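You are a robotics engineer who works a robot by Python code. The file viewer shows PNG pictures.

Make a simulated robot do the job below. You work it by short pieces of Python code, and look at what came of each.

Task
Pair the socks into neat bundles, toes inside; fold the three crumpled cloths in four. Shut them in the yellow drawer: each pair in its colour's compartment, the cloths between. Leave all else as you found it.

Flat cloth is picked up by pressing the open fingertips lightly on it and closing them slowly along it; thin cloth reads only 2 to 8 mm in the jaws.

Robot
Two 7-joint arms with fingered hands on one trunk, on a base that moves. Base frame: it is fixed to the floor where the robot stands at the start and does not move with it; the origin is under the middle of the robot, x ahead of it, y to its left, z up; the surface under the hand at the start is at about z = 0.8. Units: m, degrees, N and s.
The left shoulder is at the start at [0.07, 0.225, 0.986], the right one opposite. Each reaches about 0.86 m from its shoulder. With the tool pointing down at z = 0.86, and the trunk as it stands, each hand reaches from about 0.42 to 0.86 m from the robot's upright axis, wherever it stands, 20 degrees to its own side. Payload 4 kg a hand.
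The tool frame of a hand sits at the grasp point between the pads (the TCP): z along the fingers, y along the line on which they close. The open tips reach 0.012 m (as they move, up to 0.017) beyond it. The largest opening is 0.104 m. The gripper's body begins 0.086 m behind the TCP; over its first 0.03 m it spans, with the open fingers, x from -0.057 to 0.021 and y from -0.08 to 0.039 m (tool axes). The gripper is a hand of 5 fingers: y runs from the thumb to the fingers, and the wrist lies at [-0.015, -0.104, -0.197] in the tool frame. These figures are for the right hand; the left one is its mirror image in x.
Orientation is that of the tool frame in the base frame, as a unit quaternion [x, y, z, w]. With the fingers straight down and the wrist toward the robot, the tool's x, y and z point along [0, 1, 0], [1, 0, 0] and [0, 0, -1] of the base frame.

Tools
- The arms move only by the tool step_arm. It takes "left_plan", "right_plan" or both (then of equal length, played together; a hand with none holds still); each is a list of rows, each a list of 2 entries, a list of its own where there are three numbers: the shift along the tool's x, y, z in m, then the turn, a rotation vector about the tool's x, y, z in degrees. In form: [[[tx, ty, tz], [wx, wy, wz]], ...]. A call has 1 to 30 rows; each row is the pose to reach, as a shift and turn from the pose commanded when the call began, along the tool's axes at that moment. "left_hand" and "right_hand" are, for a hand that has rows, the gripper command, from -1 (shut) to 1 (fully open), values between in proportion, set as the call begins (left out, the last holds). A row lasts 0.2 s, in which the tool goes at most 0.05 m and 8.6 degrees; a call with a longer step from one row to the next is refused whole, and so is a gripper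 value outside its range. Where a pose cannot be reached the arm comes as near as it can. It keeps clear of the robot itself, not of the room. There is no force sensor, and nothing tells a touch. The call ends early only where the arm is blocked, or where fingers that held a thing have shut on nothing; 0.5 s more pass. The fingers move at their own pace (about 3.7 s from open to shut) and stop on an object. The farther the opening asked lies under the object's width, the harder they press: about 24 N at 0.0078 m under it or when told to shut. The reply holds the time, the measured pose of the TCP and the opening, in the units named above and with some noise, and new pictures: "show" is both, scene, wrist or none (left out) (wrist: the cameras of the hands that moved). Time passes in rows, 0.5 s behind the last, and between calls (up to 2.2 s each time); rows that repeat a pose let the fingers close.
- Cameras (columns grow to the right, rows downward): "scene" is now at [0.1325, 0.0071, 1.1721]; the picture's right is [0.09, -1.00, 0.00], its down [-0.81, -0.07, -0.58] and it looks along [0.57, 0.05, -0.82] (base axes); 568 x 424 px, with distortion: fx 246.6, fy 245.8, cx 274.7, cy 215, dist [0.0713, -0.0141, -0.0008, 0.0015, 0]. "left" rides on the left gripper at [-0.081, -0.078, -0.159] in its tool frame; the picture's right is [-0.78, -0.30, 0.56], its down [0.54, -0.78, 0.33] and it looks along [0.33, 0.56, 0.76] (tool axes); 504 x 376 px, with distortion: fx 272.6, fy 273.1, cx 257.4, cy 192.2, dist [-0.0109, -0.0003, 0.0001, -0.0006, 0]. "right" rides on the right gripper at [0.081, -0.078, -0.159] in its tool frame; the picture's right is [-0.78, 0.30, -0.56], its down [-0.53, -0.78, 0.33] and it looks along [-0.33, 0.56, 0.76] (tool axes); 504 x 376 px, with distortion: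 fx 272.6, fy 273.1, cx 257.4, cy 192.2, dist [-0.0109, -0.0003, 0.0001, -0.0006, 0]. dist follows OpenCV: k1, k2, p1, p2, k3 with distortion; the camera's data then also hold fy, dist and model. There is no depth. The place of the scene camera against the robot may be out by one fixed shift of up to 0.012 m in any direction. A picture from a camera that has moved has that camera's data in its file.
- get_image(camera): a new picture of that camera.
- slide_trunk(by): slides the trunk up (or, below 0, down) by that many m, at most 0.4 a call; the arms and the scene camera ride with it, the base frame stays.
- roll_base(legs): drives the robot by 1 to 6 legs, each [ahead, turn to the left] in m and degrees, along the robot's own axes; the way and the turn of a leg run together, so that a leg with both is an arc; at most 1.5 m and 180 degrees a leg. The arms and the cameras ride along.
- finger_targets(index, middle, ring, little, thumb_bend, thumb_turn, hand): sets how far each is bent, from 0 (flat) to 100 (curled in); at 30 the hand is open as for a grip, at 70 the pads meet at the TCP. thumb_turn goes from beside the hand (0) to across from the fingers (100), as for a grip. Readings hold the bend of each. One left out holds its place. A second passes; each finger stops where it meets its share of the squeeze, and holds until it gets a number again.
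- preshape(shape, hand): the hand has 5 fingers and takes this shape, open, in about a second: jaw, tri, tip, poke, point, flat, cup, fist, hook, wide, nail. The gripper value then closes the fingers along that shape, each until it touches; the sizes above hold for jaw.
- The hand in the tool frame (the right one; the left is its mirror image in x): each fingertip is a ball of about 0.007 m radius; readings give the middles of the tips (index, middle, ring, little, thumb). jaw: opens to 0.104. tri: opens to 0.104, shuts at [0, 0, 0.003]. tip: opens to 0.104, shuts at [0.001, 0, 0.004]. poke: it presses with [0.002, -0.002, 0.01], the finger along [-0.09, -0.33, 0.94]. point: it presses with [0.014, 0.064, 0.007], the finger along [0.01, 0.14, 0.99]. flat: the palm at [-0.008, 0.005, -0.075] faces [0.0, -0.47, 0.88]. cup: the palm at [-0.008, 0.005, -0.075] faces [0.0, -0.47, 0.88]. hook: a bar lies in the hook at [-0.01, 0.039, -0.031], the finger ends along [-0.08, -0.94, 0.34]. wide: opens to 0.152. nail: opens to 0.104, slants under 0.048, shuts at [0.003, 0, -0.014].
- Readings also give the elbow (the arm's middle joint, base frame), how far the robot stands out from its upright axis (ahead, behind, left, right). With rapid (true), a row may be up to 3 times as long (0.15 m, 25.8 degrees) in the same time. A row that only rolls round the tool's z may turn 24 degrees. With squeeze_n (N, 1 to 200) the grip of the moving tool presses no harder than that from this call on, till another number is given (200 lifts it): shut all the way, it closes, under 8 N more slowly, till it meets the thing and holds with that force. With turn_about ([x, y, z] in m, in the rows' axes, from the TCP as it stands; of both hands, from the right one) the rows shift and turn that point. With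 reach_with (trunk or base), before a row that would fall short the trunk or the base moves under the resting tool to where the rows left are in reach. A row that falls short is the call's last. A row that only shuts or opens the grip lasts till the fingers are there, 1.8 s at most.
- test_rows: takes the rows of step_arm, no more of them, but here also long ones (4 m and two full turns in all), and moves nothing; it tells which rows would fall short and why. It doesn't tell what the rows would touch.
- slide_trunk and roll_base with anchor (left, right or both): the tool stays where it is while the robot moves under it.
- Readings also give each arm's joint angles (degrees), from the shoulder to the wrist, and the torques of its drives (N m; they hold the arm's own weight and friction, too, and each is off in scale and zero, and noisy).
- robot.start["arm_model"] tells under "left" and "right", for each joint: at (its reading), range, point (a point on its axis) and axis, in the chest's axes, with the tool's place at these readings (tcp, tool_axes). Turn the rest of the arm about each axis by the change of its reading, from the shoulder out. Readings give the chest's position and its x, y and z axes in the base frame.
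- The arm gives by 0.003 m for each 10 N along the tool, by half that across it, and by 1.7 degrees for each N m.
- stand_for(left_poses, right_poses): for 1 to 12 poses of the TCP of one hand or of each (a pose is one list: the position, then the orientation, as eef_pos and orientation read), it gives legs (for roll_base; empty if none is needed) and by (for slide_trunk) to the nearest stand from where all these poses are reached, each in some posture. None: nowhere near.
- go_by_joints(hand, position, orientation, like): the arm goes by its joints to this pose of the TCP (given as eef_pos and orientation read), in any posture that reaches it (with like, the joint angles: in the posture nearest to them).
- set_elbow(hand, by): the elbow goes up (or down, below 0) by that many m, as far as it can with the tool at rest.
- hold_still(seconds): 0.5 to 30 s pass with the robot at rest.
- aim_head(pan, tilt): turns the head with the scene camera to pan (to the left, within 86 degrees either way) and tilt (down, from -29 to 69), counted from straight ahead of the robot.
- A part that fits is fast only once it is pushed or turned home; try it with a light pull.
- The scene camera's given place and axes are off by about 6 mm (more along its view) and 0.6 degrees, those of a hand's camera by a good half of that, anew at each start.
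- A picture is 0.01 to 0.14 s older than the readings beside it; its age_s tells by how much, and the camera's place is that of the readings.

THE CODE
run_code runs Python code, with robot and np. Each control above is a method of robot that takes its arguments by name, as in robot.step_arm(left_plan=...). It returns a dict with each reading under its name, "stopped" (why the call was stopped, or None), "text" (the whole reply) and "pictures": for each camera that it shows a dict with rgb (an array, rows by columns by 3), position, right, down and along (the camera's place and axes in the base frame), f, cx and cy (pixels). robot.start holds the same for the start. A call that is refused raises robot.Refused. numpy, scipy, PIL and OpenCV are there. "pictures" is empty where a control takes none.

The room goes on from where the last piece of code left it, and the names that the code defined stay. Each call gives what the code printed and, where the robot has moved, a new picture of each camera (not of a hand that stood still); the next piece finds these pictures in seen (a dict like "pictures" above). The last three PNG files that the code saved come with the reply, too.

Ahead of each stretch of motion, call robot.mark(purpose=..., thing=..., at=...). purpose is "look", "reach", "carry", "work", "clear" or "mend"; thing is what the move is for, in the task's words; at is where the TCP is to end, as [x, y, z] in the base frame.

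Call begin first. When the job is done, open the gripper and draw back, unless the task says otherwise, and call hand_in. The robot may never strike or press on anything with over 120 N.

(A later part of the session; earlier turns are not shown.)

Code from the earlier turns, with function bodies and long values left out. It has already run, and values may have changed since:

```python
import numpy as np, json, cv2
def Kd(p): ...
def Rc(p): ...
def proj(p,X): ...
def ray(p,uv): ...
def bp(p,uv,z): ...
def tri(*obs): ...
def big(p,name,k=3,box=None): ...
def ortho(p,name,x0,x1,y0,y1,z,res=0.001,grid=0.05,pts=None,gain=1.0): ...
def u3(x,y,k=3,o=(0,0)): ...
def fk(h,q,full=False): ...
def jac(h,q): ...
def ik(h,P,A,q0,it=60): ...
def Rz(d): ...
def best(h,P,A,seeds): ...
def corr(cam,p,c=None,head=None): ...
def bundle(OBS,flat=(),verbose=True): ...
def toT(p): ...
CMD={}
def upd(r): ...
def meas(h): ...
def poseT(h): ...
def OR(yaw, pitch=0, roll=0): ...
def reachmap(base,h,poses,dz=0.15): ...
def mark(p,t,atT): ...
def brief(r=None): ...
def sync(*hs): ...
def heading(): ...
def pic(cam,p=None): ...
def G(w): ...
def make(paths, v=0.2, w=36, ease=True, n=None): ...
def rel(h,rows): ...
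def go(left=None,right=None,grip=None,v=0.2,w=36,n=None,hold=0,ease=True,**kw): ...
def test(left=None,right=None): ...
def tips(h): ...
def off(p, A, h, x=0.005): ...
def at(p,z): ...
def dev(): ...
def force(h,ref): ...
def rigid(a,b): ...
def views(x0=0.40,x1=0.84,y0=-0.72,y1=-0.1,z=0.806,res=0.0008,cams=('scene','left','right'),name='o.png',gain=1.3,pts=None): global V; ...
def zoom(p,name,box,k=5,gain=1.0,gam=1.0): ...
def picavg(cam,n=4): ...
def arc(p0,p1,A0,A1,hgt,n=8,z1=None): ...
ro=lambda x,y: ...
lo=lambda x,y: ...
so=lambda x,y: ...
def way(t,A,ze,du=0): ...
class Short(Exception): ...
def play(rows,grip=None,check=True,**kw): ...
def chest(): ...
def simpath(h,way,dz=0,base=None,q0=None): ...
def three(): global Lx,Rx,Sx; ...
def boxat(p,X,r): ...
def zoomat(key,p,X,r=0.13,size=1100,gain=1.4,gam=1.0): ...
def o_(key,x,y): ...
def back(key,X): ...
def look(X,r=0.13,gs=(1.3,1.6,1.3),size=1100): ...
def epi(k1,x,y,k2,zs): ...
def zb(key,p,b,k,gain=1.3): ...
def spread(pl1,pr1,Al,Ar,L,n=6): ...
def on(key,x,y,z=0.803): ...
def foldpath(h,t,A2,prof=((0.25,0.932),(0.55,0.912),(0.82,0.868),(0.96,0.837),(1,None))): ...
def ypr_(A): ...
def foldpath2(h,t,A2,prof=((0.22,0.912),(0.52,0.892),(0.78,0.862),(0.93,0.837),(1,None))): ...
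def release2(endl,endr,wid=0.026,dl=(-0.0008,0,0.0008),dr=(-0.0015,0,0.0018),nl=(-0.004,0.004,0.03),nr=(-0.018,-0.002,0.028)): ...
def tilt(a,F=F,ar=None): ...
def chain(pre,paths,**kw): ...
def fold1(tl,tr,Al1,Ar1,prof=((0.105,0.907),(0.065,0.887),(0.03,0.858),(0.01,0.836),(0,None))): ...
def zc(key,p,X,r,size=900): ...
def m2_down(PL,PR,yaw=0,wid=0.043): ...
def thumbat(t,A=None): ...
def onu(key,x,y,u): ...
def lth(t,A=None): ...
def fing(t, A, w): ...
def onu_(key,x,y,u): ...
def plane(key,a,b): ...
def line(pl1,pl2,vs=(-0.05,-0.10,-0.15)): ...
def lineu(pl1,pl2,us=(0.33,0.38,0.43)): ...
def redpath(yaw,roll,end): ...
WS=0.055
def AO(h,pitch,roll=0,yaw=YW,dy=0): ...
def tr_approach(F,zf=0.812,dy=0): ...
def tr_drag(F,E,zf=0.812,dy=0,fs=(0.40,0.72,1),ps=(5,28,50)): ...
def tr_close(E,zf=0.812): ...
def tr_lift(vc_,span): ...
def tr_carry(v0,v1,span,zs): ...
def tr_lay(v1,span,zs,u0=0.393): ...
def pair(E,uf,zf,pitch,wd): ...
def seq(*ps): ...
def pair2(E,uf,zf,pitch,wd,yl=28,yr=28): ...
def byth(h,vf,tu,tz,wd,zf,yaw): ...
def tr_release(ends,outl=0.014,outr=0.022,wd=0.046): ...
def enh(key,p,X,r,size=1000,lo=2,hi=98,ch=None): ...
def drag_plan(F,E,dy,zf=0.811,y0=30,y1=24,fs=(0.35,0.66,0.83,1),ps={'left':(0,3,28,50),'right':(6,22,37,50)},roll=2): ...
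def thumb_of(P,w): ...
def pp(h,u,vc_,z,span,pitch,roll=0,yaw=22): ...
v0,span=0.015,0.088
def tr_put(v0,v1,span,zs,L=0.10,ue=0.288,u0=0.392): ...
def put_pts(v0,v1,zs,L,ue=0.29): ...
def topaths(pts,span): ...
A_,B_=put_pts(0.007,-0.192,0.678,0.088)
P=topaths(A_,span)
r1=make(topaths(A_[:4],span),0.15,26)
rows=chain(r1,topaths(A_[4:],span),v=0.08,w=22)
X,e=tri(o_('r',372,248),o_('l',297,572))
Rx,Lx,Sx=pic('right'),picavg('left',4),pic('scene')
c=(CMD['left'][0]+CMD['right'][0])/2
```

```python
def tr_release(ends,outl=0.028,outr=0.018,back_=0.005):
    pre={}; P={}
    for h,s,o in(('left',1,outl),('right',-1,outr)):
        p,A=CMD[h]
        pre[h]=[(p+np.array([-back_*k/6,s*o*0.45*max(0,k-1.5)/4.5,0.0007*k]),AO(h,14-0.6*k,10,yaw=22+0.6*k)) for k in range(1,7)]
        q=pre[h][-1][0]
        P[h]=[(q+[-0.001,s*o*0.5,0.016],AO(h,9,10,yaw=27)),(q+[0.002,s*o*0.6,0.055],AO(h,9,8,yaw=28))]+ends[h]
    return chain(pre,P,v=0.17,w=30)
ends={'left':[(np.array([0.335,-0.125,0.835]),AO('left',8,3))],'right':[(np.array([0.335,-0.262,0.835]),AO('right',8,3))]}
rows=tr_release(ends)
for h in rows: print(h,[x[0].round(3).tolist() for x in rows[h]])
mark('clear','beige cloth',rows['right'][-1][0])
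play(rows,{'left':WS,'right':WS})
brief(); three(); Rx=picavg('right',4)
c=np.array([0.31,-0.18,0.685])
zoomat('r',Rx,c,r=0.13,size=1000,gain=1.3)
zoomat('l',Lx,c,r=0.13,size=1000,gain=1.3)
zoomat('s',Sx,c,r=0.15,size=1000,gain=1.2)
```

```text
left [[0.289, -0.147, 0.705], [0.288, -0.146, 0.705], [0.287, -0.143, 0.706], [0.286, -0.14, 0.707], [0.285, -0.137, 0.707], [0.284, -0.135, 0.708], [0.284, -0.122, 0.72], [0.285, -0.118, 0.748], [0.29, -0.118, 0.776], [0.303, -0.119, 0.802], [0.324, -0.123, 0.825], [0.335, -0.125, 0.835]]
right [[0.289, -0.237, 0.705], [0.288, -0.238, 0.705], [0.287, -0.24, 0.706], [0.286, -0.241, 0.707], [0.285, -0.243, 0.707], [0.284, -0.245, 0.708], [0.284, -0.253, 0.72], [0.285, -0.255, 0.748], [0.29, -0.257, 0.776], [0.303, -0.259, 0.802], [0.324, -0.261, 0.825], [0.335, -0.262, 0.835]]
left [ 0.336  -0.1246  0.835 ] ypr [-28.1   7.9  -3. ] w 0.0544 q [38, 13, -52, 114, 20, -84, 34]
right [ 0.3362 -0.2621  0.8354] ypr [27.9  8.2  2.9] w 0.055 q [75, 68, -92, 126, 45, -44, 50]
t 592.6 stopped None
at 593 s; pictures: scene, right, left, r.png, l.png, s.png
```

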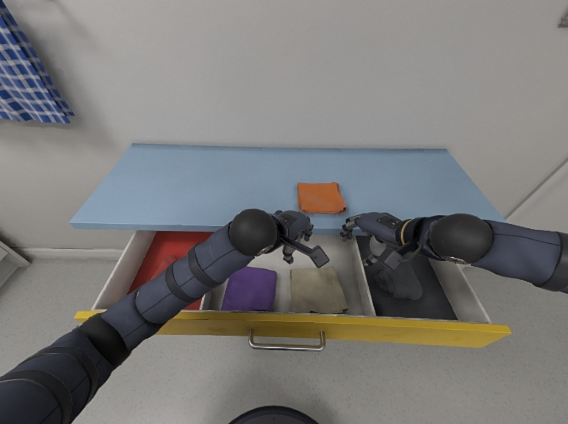

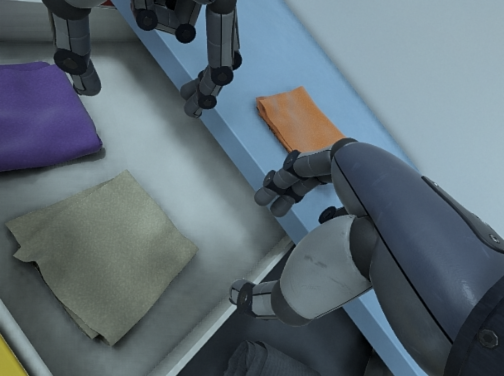

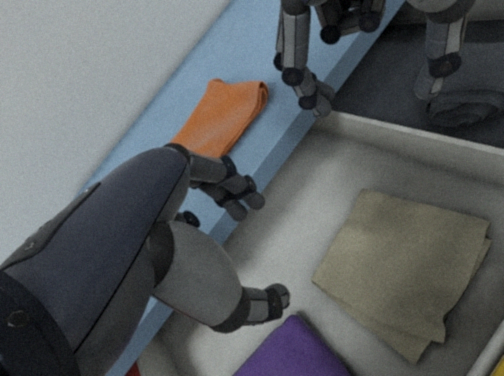

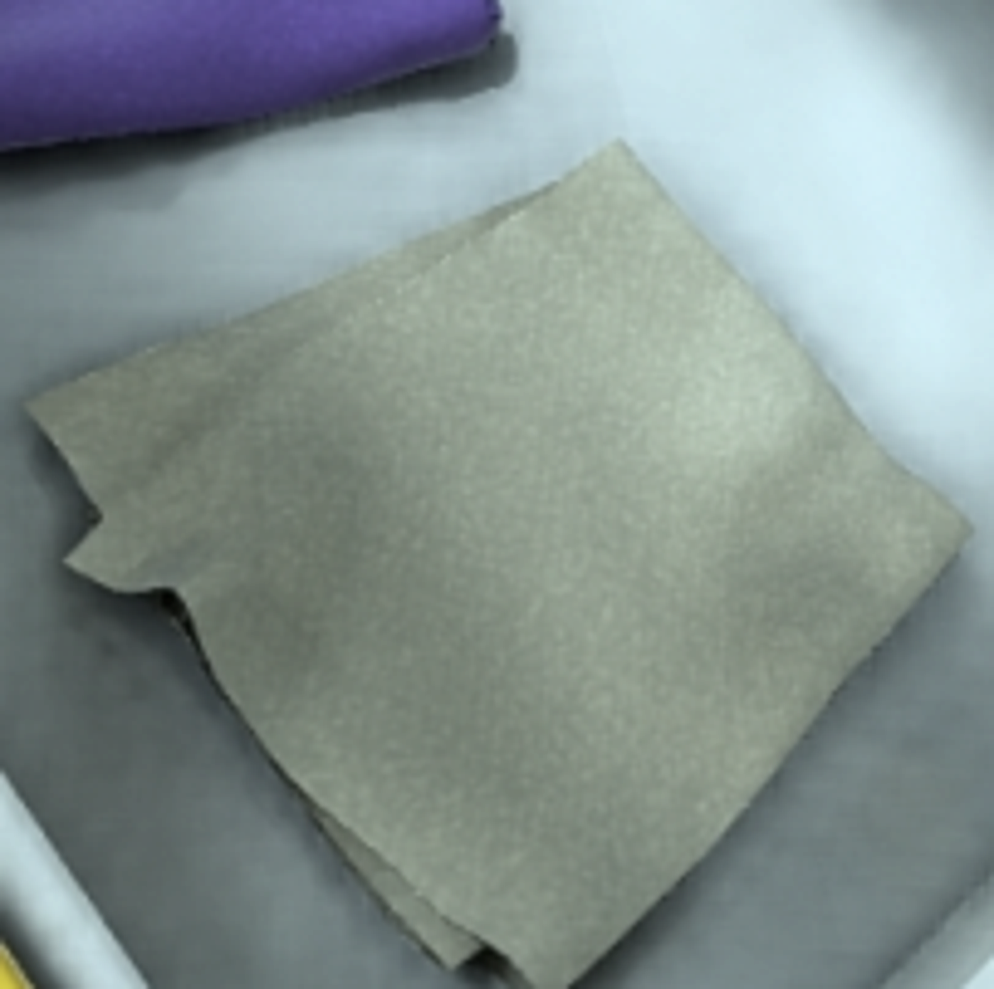

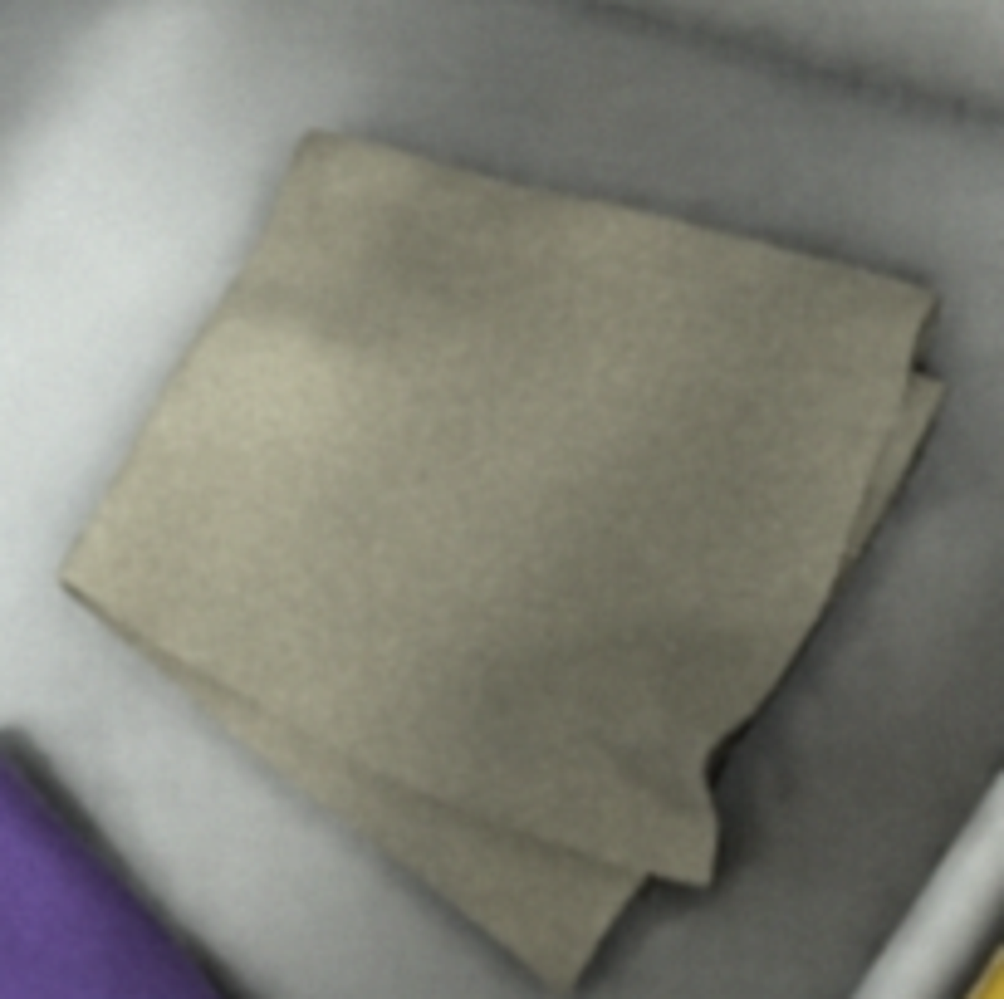

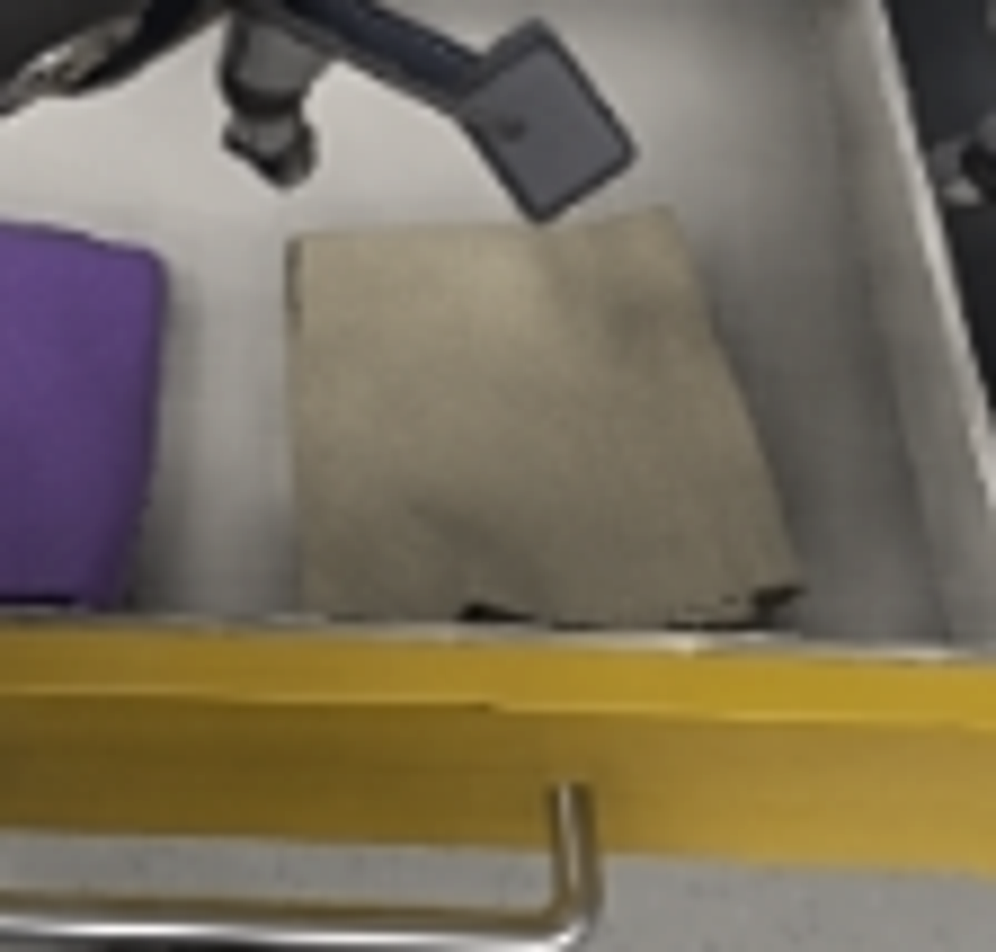

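```python
print('L2 corner',tri(o_('r',25,405),o_('l',565,995)),'L1 corner',tri(o_('r',65,560),o_('l',708,885)),'fold near',tri(o_('r',560,992),o_('l',935,295)),'far right',tri(o_('r',972,530),o_('l',315,132)),'far left',tri(o_('r',618,140),o_('l',62,578)))
c=np.array([0.52,-0.2,0.805])
zoomat('r',Rx,c,r=0.11,size=1000,gain=1.3)
zoomat('l',Lx,c,r=0.11,size=1000,gain=1.3)
ortho(Sx,'o.png',0.42,0.66,-0.32,-0.08,0.806,0.00025,gain=1.2)
```

```text
L2 corner (array([ 0.2449, -0.1179,  0.6801]), [0.0007, 0.0007]) L1 corner (array([ 0.2371, -0.1484,  0.6827]), [0.0006, 0.0006]) fold near (array([ 0.2582, -0.2618,  0.6862]), [0.0014, 0.0014]) far right (array([ 0.3762, -0.2393,  0.6926]), [0.0007, 0.0007]) far left (array([ 0.3591, -0.1171,  0.6978]), [0.0012, 0.0012])
at 593 s; pictures: r.png, l.png, o.png
```

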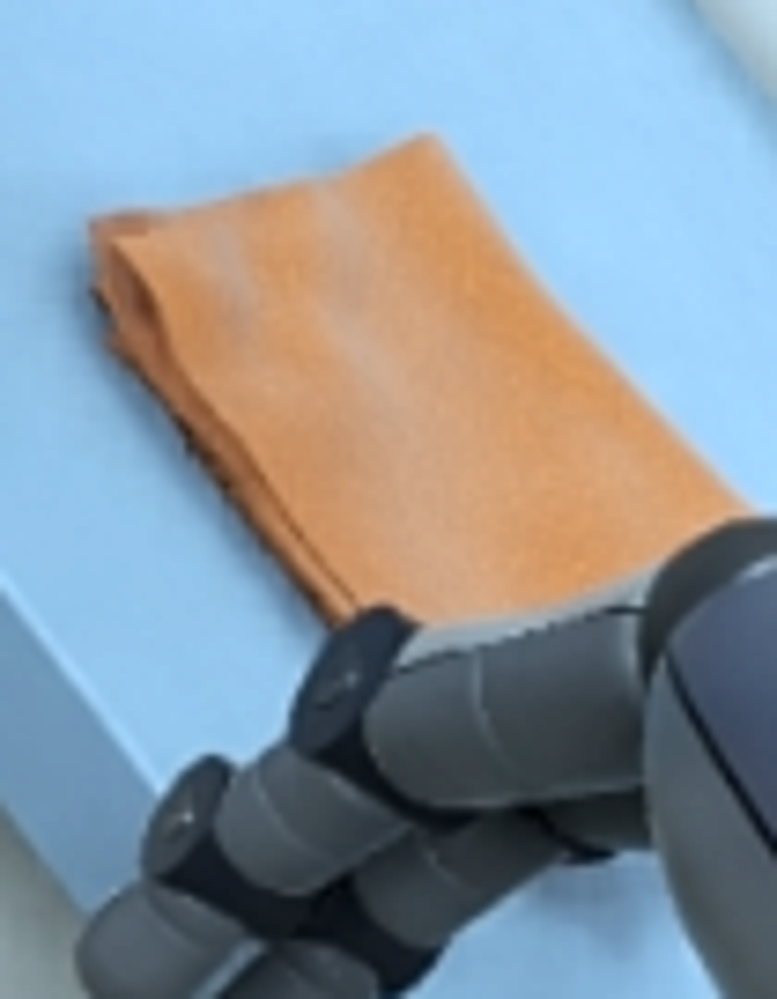

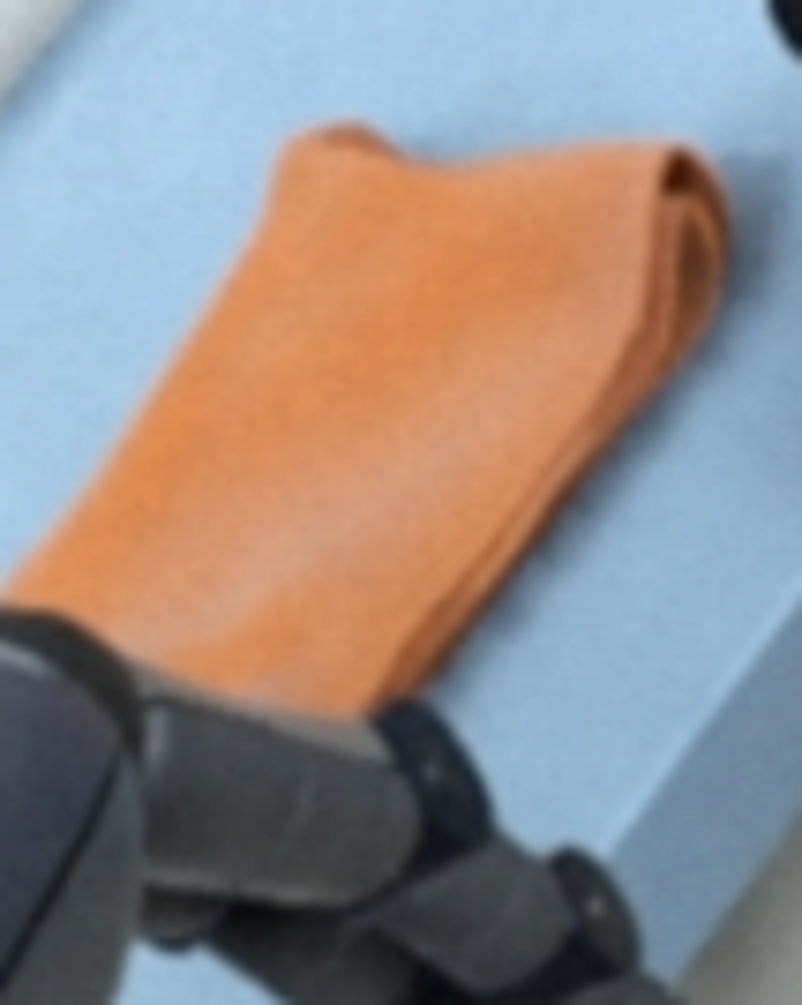

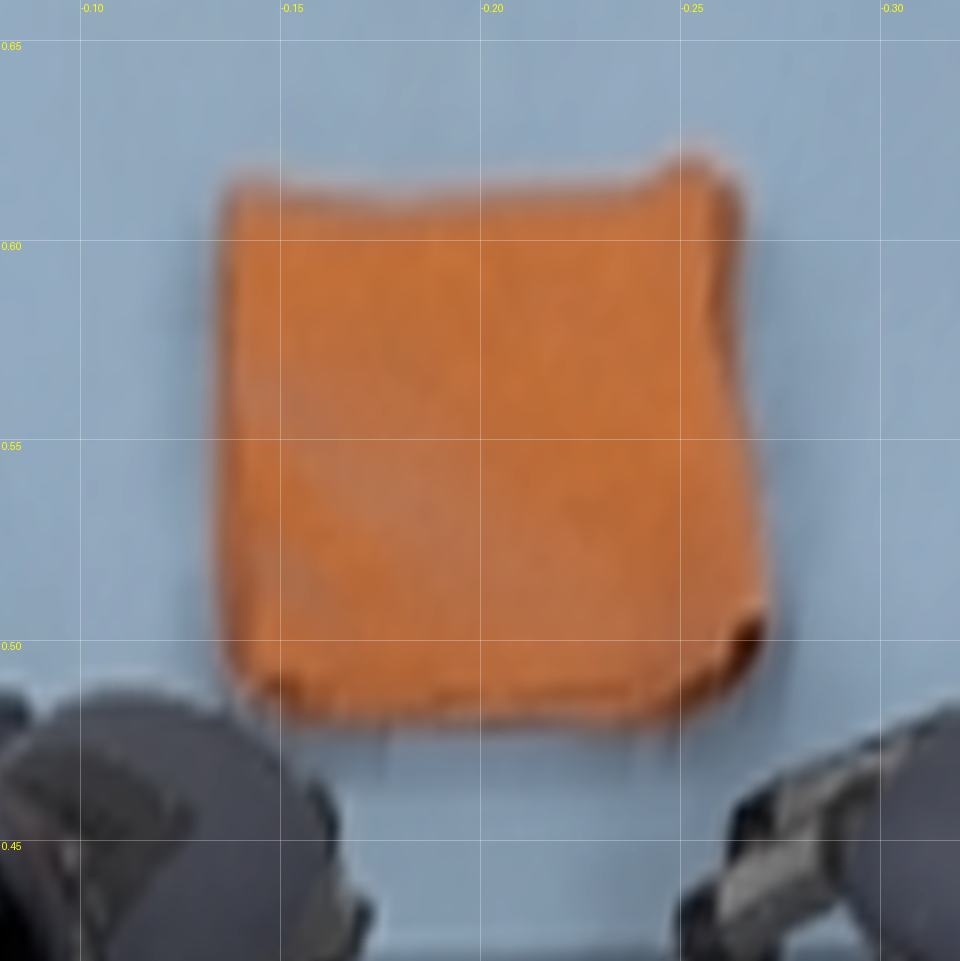

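```python
for x,y in((92,290),(110,348),(220,492),(330,622)): print('r bottom',on('r',x,y,0.802).round(3))
print('r L2 corner',on('r',92,220,0.808).round(3),'L1',on('r',112,238,0.81).round(3))
for x,y in((715,300),(690,350),(560,520),(440,670)): print('l bottom',on('l',x,y,0.802).round(3))
for x,y in((675,148),(730,225),(660,200),(630,330),(520,520)):
    print((x,y),[on('l',x,y,z).round(3) for z in(0.808,0.815,0.825)], [on('l',x,y,z).round(3) for z in()])
zoomat('s',Sx,np.array([0.5,-0.22,0.805]),r=0.09,size=1000,gain=1.2)
```

```text
r bottom [ 0.491 -0.145  0.802]
r bottom [ 0.485 -0.155  0.802]
r bottom [ 0.485 -0.185  0.802]
r bottom [ 0.487 -0.212  0.802]
r L2 corner [ 0.495 -0.136  0.808] L1 [ 0.493 -0.141  0.81 ]
l bottom [ 0.487 -0.253  0.802]
l bottom [ 0.484 -0.244  0.802]
l bottom [ 0.484 -0.209  0.802]
l bottom [ 0.485 -0.178  0.802]
(675, 148) [array([ 0.516, -0.276,  0.808]), array([ 0.504, -0.271,  0.815]), array([ 0.487, -0.263,  0.825])] []
(730, 225) [array([ 0.488, -0.263,  0.808]), array([ 0.477, -0.259,  0.815]), array([ 0.461, -0.252,  0.825])] []
(660, 200) [array([ 0.509, -0.265,  0.808]), array([ 0.497, -0.261,  0.815]), array([ 0.481, -0.254,  0.825])] []
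(630, 330) [array([ 0.492, -0.241,  0.808]), array([ 0.481, -0.237,  0.815]), array([ 0.465, -0.231,  0.825])] []
(520, 520) [array([ 0.484, -0.204,  0.808]), array([ 0.473, -0.202,  0.815]), array([ 0.458, -0.198,  0.825])] []
at 593 s; pictures: s.png
```

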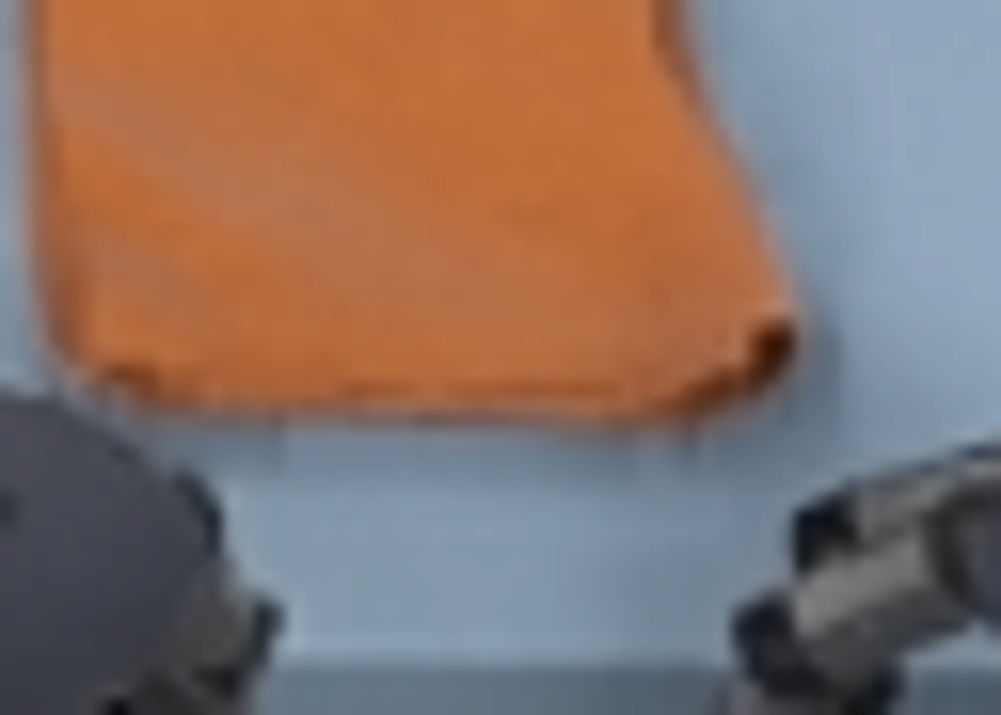

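```python
F={'left':np.array([0.533,-0.168]),'right':np.array([0.533,-0.243])}
E={'left':np.array([0.455,-0.1655]),'right':np.array([0.455,-0.2455])}
ap,dr=drag_plan(F,E,0,zf=0.8106,y0=30,y1=22,fs=(0.4,0.73,0.87,1),ps={'left':(0,3,28,50),'right':(0,3,28,50)})
r1=make(ap,0.17,30); rows=chain(r1,dr,v=0.07,w=28)
print(len(r1['left']),len(rows['left']))
for h in rows: print(h,[thumb_of(x,WS).round(3).tolist() for x in rows[h]])
print([round(float(np.linalg.norm((l[0]+l[1]@[-0.081,-0.078,-0.159])-(r[0]+r[1]@[0.081,-0.078,-0.159]))),3) for l,r in zip(rows['left'],rows['right'])])
print(robot.test_rows(**{h+'_plan':rel(h,rows[h]) for h in rows})['text'])
```

```text
7 21
left [[0.324, -0.111, 0.835], [0.357, -0.116, 0.843], [0.389, -0.12, 0.848], [0.42, -0.125, 0.849], [0.453, -0.13, 0.848], [0.473, -0.133, 0.828], [0.473, -0.133, 0.812], [0.466, -0.134, 0.812], [0.452, -0.135, 0.812], [0.438, -0.136, 0.812], [0.421, -0.137, 0.81], [0.412, -0.138, 0.807], [0.41, -0.139, 0.802], [0.409, -0.139, 0.795], [0.408, -0.14, 0.788], [0.408, -0.141, 0.782], [0.409, -0.142, 0.776], [0.409, -0.144, 0.771], [0.41, -0.146, 0.766], [0.412, -0.148, 0.761], [0.413, -0.148, 0.759]]
right [[0.324, -0.28, 0.835], [0.357, -0.282, 0.843], [0.389, -0.283, 0.848], [0.42, -0.283, 0.849], [0.453, -0.282, 0.848], [0.473, -0.278, 0.828], [0.473, -0.278, 0.812], [0.466, -0.277, 0.812], [0.452, -0.276, 0.812], [0.438, -0.275, 0.812], [0.421, -0.274, 0.81], [0.412, -0.273, 0.807], [0.41, -0.272, 0.802], [0.409, -0.272, 0.795], [0.408, -0.271, 0.788], [0.408, -0.27, 0.782], [0.409, -0.269, 0.776], [0.409, -0.267, 0.771], [0.41, -0.265, 0.766], [0.412, -0.263, 0.761], [0.413, -0.263, 0.759]]
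[0.101, 0.096, 0.09, 0.084, 0.072, 0.057, 0.057, 0.053, 0.045, 0.039, 0.035, 0.034, 0.044, 0.053, 0.06, 0.067, 0.072, 0.075, 0.077, 0.077, 0.077]
every row is in reach
left fingertips at the last pose, as now bent (base frame): [[0.481, -0.059, 0.811], [0.484, -0.041, 0.811], [0.414, -0.015, 0.817], [0.41, -0.004, 0.82], [0.437, -0.044, 0.758]]
right fingertips at the last pose, as now bent (base frame): [[0.498, -0.121, 0.811], [0.507, -0.134, 0.811], [0.459, -0.19, 0.817], [0.46, -0.203, 0.82], [0.465, -0.155, 0.757]]
at 593 s; pictures: scene
```

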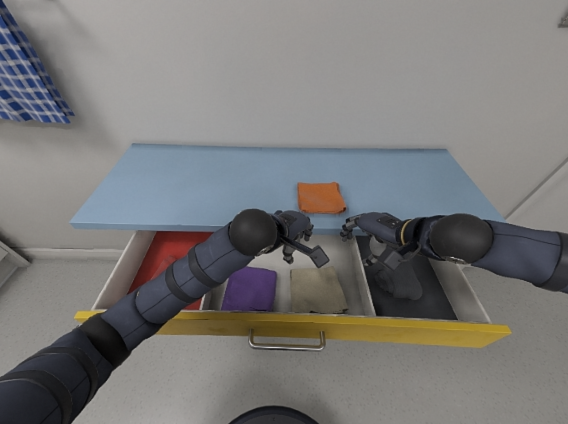

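```python
dr={h:[fing(at(F[h]+(E[h]-F[h])*f,0.8106),AO(h,p_,r_,yaw=y_),WS) for f,p_,y_,r_ in((0.4,0,30,2),(0.75,3,30,2),(0.88,28,26,1),(1,50,22,0))] for h in F}
rows=chain(r1,dr,v=0.07,w=28)
print([thumb_of(x,WS).round(3).tolist() for x in rows['left'][8:]])
g=[round(float(np.linalg.norm((l[0]+l[1]@[-0.081,-0.078,-0.159])-(r[0]+r[1]@[0.081,-0.078,-0.159]))),3) for l,r in zip(rows['left'],rows['right'])]; print(g); assert min(g)>0.055
mark('reach','orange cloth',rows['right'][-1][0])
play(rows)
brief(); three(); print(tips('left').round(4),tips('right').round(4))
c=np.array([0.43,-0.205,0.80])
zoomat('r',Rx,c,r=0.10,size=1000,gain=1.2)
zoomat('l',Lx,c,r=0.10,size=1000,gain=1.2)
ortho(Sx,'o.png',0.36,0.60,-0.34,-0.06,0.804,0.0003,gain=1.2)
```

```text
[[0.452, -0.133, 0.812], [0.438, -0.132, 0.812], [0.422, -0.132, 0.81], [0.414, -0.132, 0.807], [0.411, -0.133, 0.802], [0.41, -0.134, 0.795], [0.409, -0.136, 0.788], [0.409, -0.138, 0.782], [0.409, -0.14, 0.776], [0.41, -0.142, 0.771], [0.411, -0.145, 0.765], [0.412, -0.147, 0.761], [0.413, -0.148, 0.759]]
[0.101, 0.096, 0.09, 0.084, 0.072, 0.057, 0.057, 0.057, 0.058, 0.06, 0.065, 0.071, 0.079, 0.085, 0.09, 0.093, 0.093, 0.09, 0.086, 0.08, 0.077]
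left [ 0.4321 -0.1557  0.7871] ypr [-22.7  49.9   0.5] w 0.0547 q [16, 4, -44, 92, -45, -25, 57]
right [ 0.4331 -0.2551  0.7866] ypr [21.7 50.   0.3] w 0.0557 q [10, 44, -36, 105, -54, -16, 96]
t 597.2 stopped None
[[ 0.4517 -0.1747  0.8113]
 [ 0.4581 -0.1581  0.8114]
 [ 0.397  -0.1141  0.8178]
 [ 0.3972 -0.1025  0.8204]
 [ 0.4134 -0.1483  0.7583]] [[ 0.4539 -0.2383  0.8107]
 [ 0.4601 -0.2544  0.8106]
 [ 0.3991 -0.2961  0.8169]
 [ 0.3981 -0.3082  0.82  ]
 [ 0.4145 -0.2628  0.7565]]
at 597 s; pictures: scene, right, left, r.png, l.png, o.png
```

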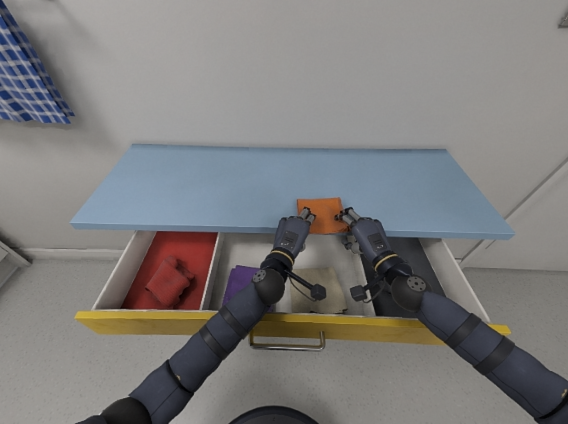

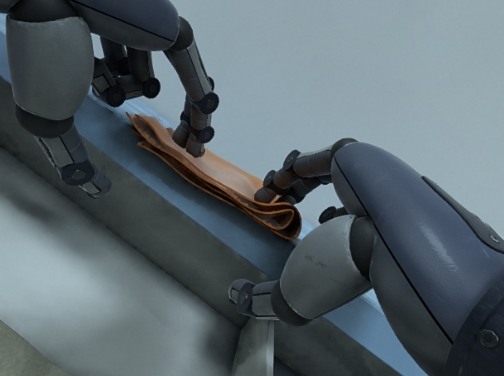

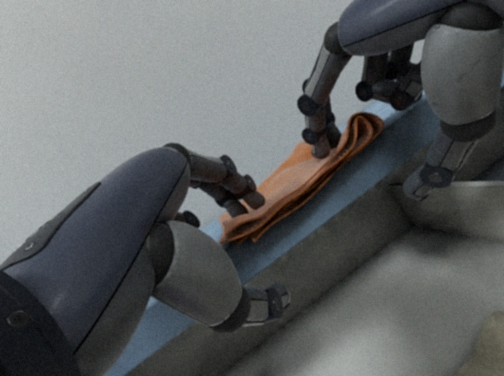

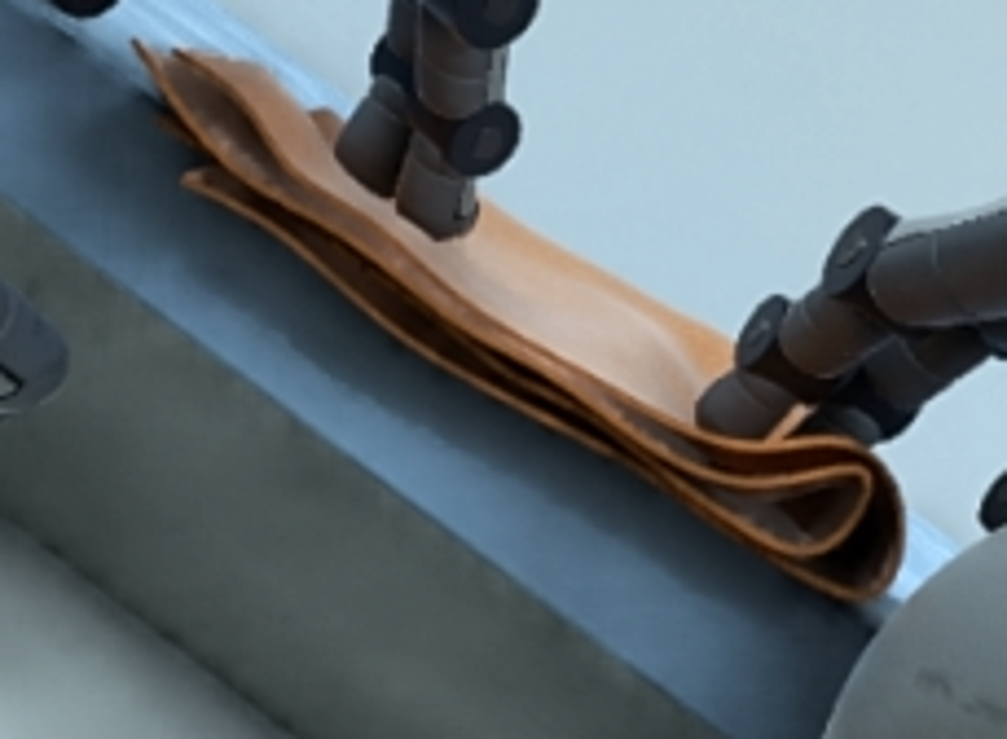

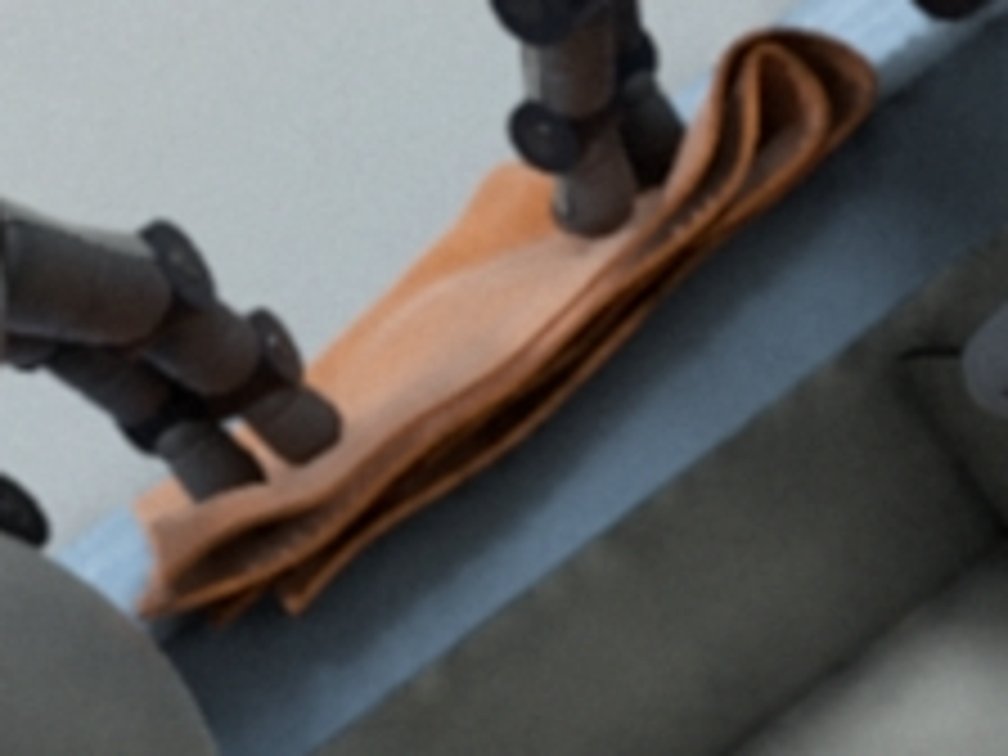

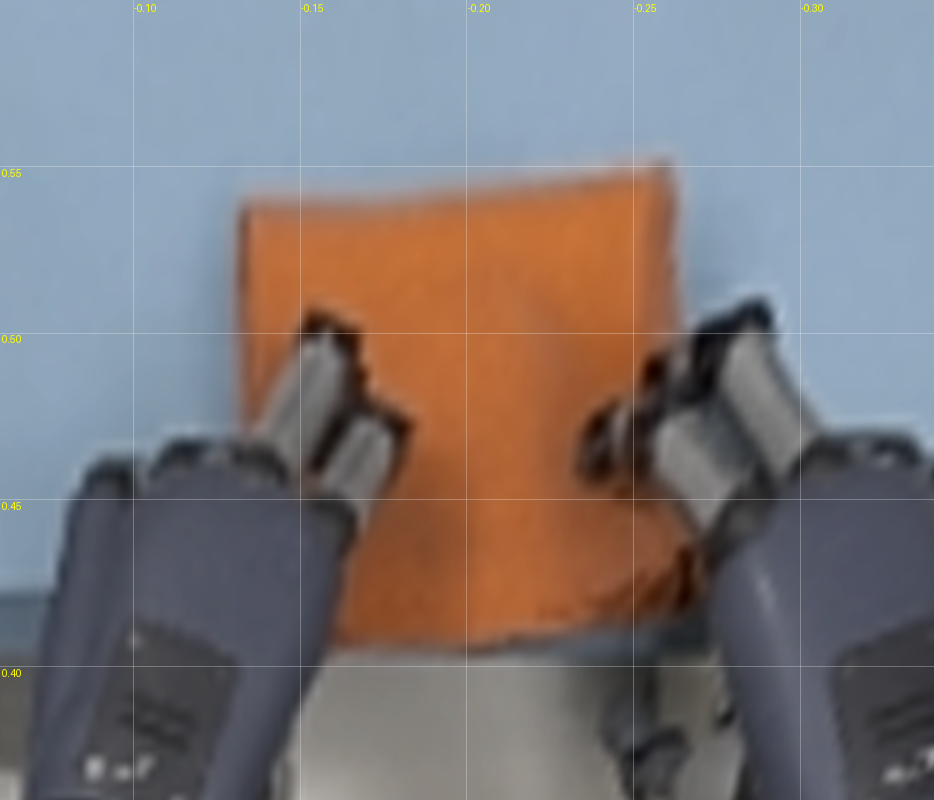

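```python
print('L4 corner',tri(o_('r',183,182),o_('l',293,612)))
print('L3 corner',tri(o_('r',158,120),o_('l',222,622)))
print('L2 corner',tri(o_('r',135,42),o_('l',140,612)))
print('outer fold bottom',tri(o_('r',865,598),o_('l',872,95)))
print('inner fold bottom',tri(o_('r',810,555),o_('l',825,115)))
print('inner fold top',tri(o_('r',865,475),o_('l',762,48)))
for x,y in((400,340),(600,450),(740,540)): epi('r',x,y,['l'],(0.796,0.80,0.804))
```

```text
L4 corner (array([ 0.4139, -0.1548,  0.7957]), [0.0011, 0.0011])
L3 corner (array([ 0.4149, -0.1459,  0.8006]), [0.0013, 0.0013])
L2 corner (array([ 0.4127, -0.1379,  0.8086]), [0.0009, 0.0009])
outer fold bottom (array([ 0.4227, -0.2724,  0.8041]), [0.0013, 0.0013])
inner fold bottom (array([ 0.417 , -0.2614,  0.806 ]), [0.0005, 0.0005])
inner fold top (array([ 0.4209, -0.2614,  0.8196]), [0.0008, 0.0008])
[ 0.419 -0.193  0.796] [('l', [495.0, 439.0])]
[ 0.398 -0.2    0.8  ] [('l', [552.0, 396.0])]
[ 0.376 -0.206  0.804] [('l', [626.0, 340.0])]
[ 0.447 -0.225  0.796] [('l', [605.0, 319.0])]
[ 0.422 -0.227  0.8  ] [('l', [654.0, 283.0])]
[ 0.397 -0.229  0.804] [('l', [717.0, 235.0])]
[ 0.458 -0.254  0.796] [('l', [711.0, 227.0])]
[ 0.432 -0.253  0.8  ] [('l', [756.0, 193.0])]
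[ 0.406 -0.251  0.804] [('l', [815.0, 149.0])]
at 597 s; pictures: none, as the robot has not moved
```

```python
rows={'left':[],'right':[]}
st=[(0.0494,0.4525,0.4535,50),(0.0438,0.4485,0.451,50),(0.0382,0.444,0.4478,50),(0.0326,0.4398,0.4442,50),(0.027,0.4362,0.4408,49.5),(0.024,0.4345,0.4388,49)]
for i,(wd,ur,ul,pit) in enumerate(st):
    f=(i+1)/len(st)
    rows['left'].append(fing((ul,-0.166-0.001*f,0.8101),AO('left',pit,3*f,yaw=22-11*f),wd))
    rows['right'].append(fing((ur,-0.246,0.8101),AO('right',pit,2*f,yaw=22+4*f),wd))
    print(thumb_of(rows['left'][-1],wd).round(4),thumb_of(rows['right'][-1],wd).round(4))
def camgap(rows): return [round(float(np.linalg.norm((l[0]+l[1]@[-0.081,-0.078,-0.159])-(r[0]+r[1]@[0.081,-0.078,-0.159]))),3) for l,r in zip(rows['left'],rows['right'])]
print(camgap(rows)); assert min(camgap(rows))>0.052
mark('reach','orange cloth',rows['right'][-1][0])
play(rows,{'left':0.024,'right':0.024})
brief(); three(); print(tips('left').round(4),tips('right').round(4))
c=np.array([0.415,-0.205,0.80])
zoomat('r',Rx,c,r=0.085,size=1000,gain=1.3)
zoomat('l',Lx,c,r=0.085,size=1000,gain=1.3)
```

```text
[ 0.4142 -0.1517  0.7625] [ 0.4138 -0.2622  0.7625]
[ 0.4147 -0.1543  0.7668] [ 0.4133 -0.2612  0.7668]
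[ 0.4145 -0.1566  0.7711] [ 0.4123 -0.2601  0.7711]
[ 0.4141 -0.1587  0.7754] [ 0.4115 -0.259   0.7754]
[ 0.4137 -0.1606  0.7799] [ 0.4111 -0.2579  0.7799]
[ 0.4132 -0.162   0.7824] [ 0.4111 -0.2575  0.7824]
[0.074, 0.071, 0.068, 0.065, 0.062, 0.059]
left [ 0.4239 -0.1633  0.8001] ypr [-11.   49.2  -2.7] w 0.0208 q [14, -1, -47, 93, -54, -38, 63]
right [ 0.421  -0.2533  0.7992] ypr [25.9 49.2  2.1] w 0.0173 q [10, 48, -36, 107, -51, -10, 98]
t 599.8 stopped None
[[ 0.4349 -0.1749  0.8099]
 [ 0.4396 -0.1578  0.8106]
 [ 0.3808 -0.1268  0.8346]
 [ 0.379  -0.1153  0.8372]
 [ 0.4155 -0.1623  0.7867]] [[ 0.4297 -0.2406  0.8083]
 [ 0.438  -0.2544  0.8096]
 [ 0.3878 -0.2993  0.8327]
 [ 0.3894 -0.3109  0.8364]
 [ 0.4146 -0.2568  0.7864]]
at 600 s; pictures: scene, right, left, r.png, l.png
```

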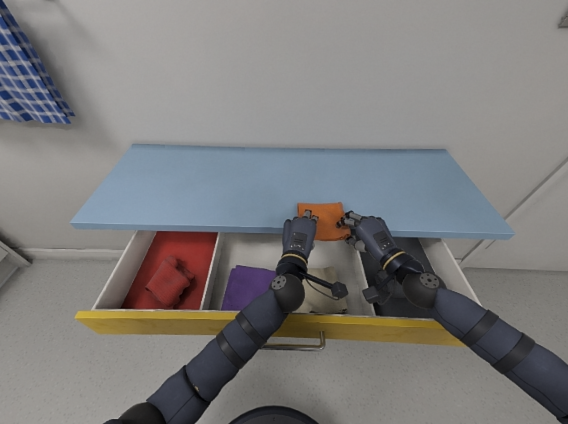

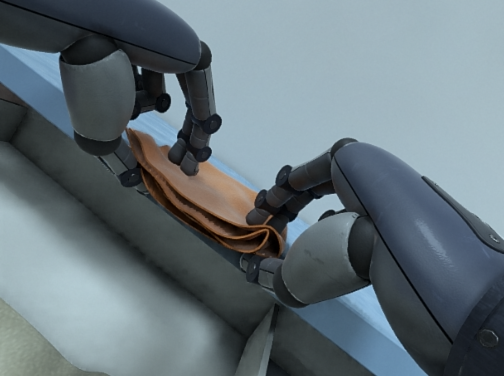

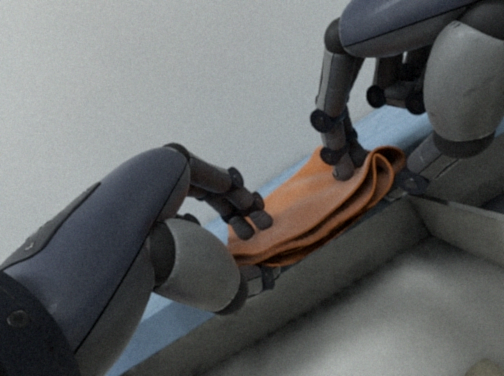

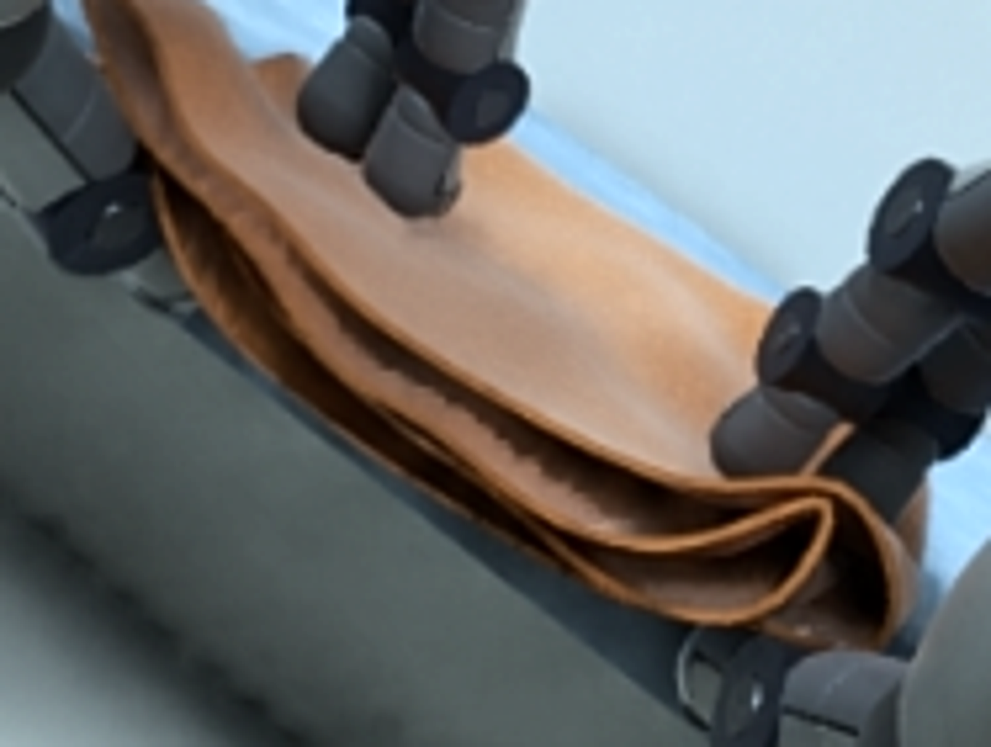

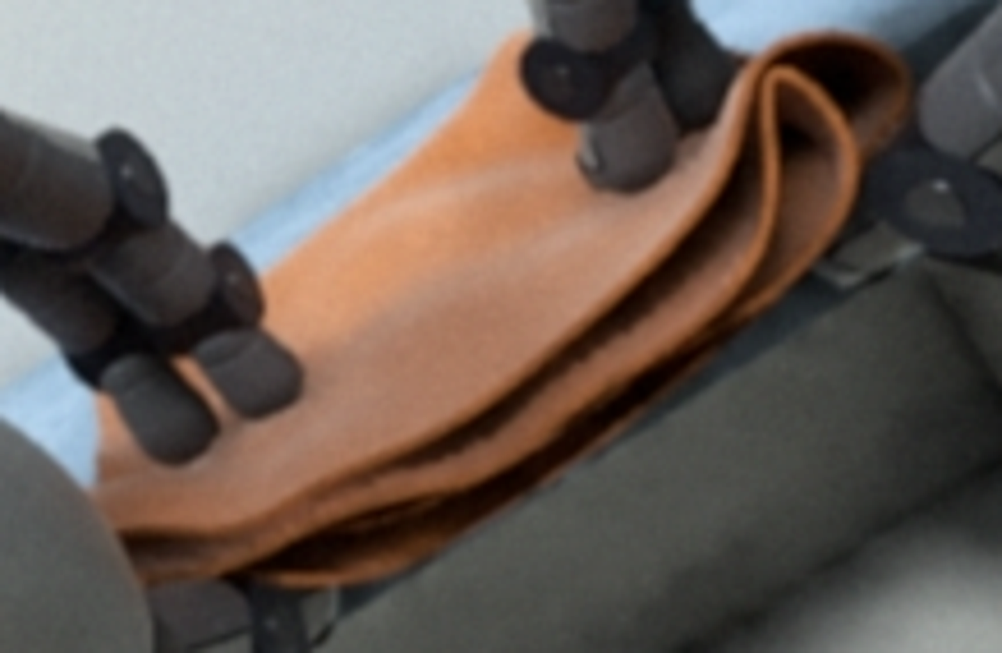

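```python
rows={'left':[],'right':[]}
for (wd,ur,zf,pit),(wl,ul,zl,pl) in zip([(0.014,0.4295,0.8103,47),(0.010,0.4265,0.811,45),(0.007,0.424,0.8123,43),(0.006,0.422,0.814,41)],[(0.016,0.4345,0.8102,47),(0.011,0.430,0.8106,45),(0.007,0.4255,0.812,43),(0.006,0.423,0.814,41)]):
    rows['left'].append(fing((ul,-0.167,zl),AO('left',pl,3,yaw=12),wl))
    rows['right'].append(fing((ur,-0.246,zf),AO('right',pit,2,yaw=26),wd))
for h in rows: rows[h]+=[rows[h][-1]]*1
print(camgap(rows))
mark('reach','orange cloth',rows['right'][-1][0])
play(rows,{'left':0,'right':0},squeeze_n=10)
brief(); three(); print(tips('left').round(4),tips('right').round(4))
c=np.array([0.415,-0.205,0.81])
zoomat('r',Rx,c,r=0.085,size=900,gain=1.3)
zoomat('l',Lx,c,r=0.085,size=900,gain=1.3)
```

```text
[0.06, 0.058, 0.056, 0.054, 0.054]
left [ 0.4139 -0.1646  0.8103] ypr [-12.1  40.8  -2.8] w 0.0115 q [18, 0, -48, 99, -36, -48, 50]
right [ 0.4142 -0.2504  0.8099] ypr [25.6 41.   2.2] w 0.0109 q [29, 59, -57, 112, -27, -22, 88]
t 601.6 stopped None
[[ 0.4222 -0.1741  0.8152]
 [ 0.4253 -0.1579  0.8141]
 [ 0.3758 -0.128   0.8551]
 [ 0.3749 -0.1146  0.8579]
 [ 0.4096 -0.1642  0.8062]] [[ 0.4184 -0.2381  0.815 ]
 [ 0.4268 -0.2543  0.8142]
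 [ 0.385  -0.2949  0.8552]
 [ 0.3864 -0.3071  0.8572]
 [ 0.4095 -0.2516  0.8066]]
at 602 s; pictures: scene, right, left, r.png, l.png
```

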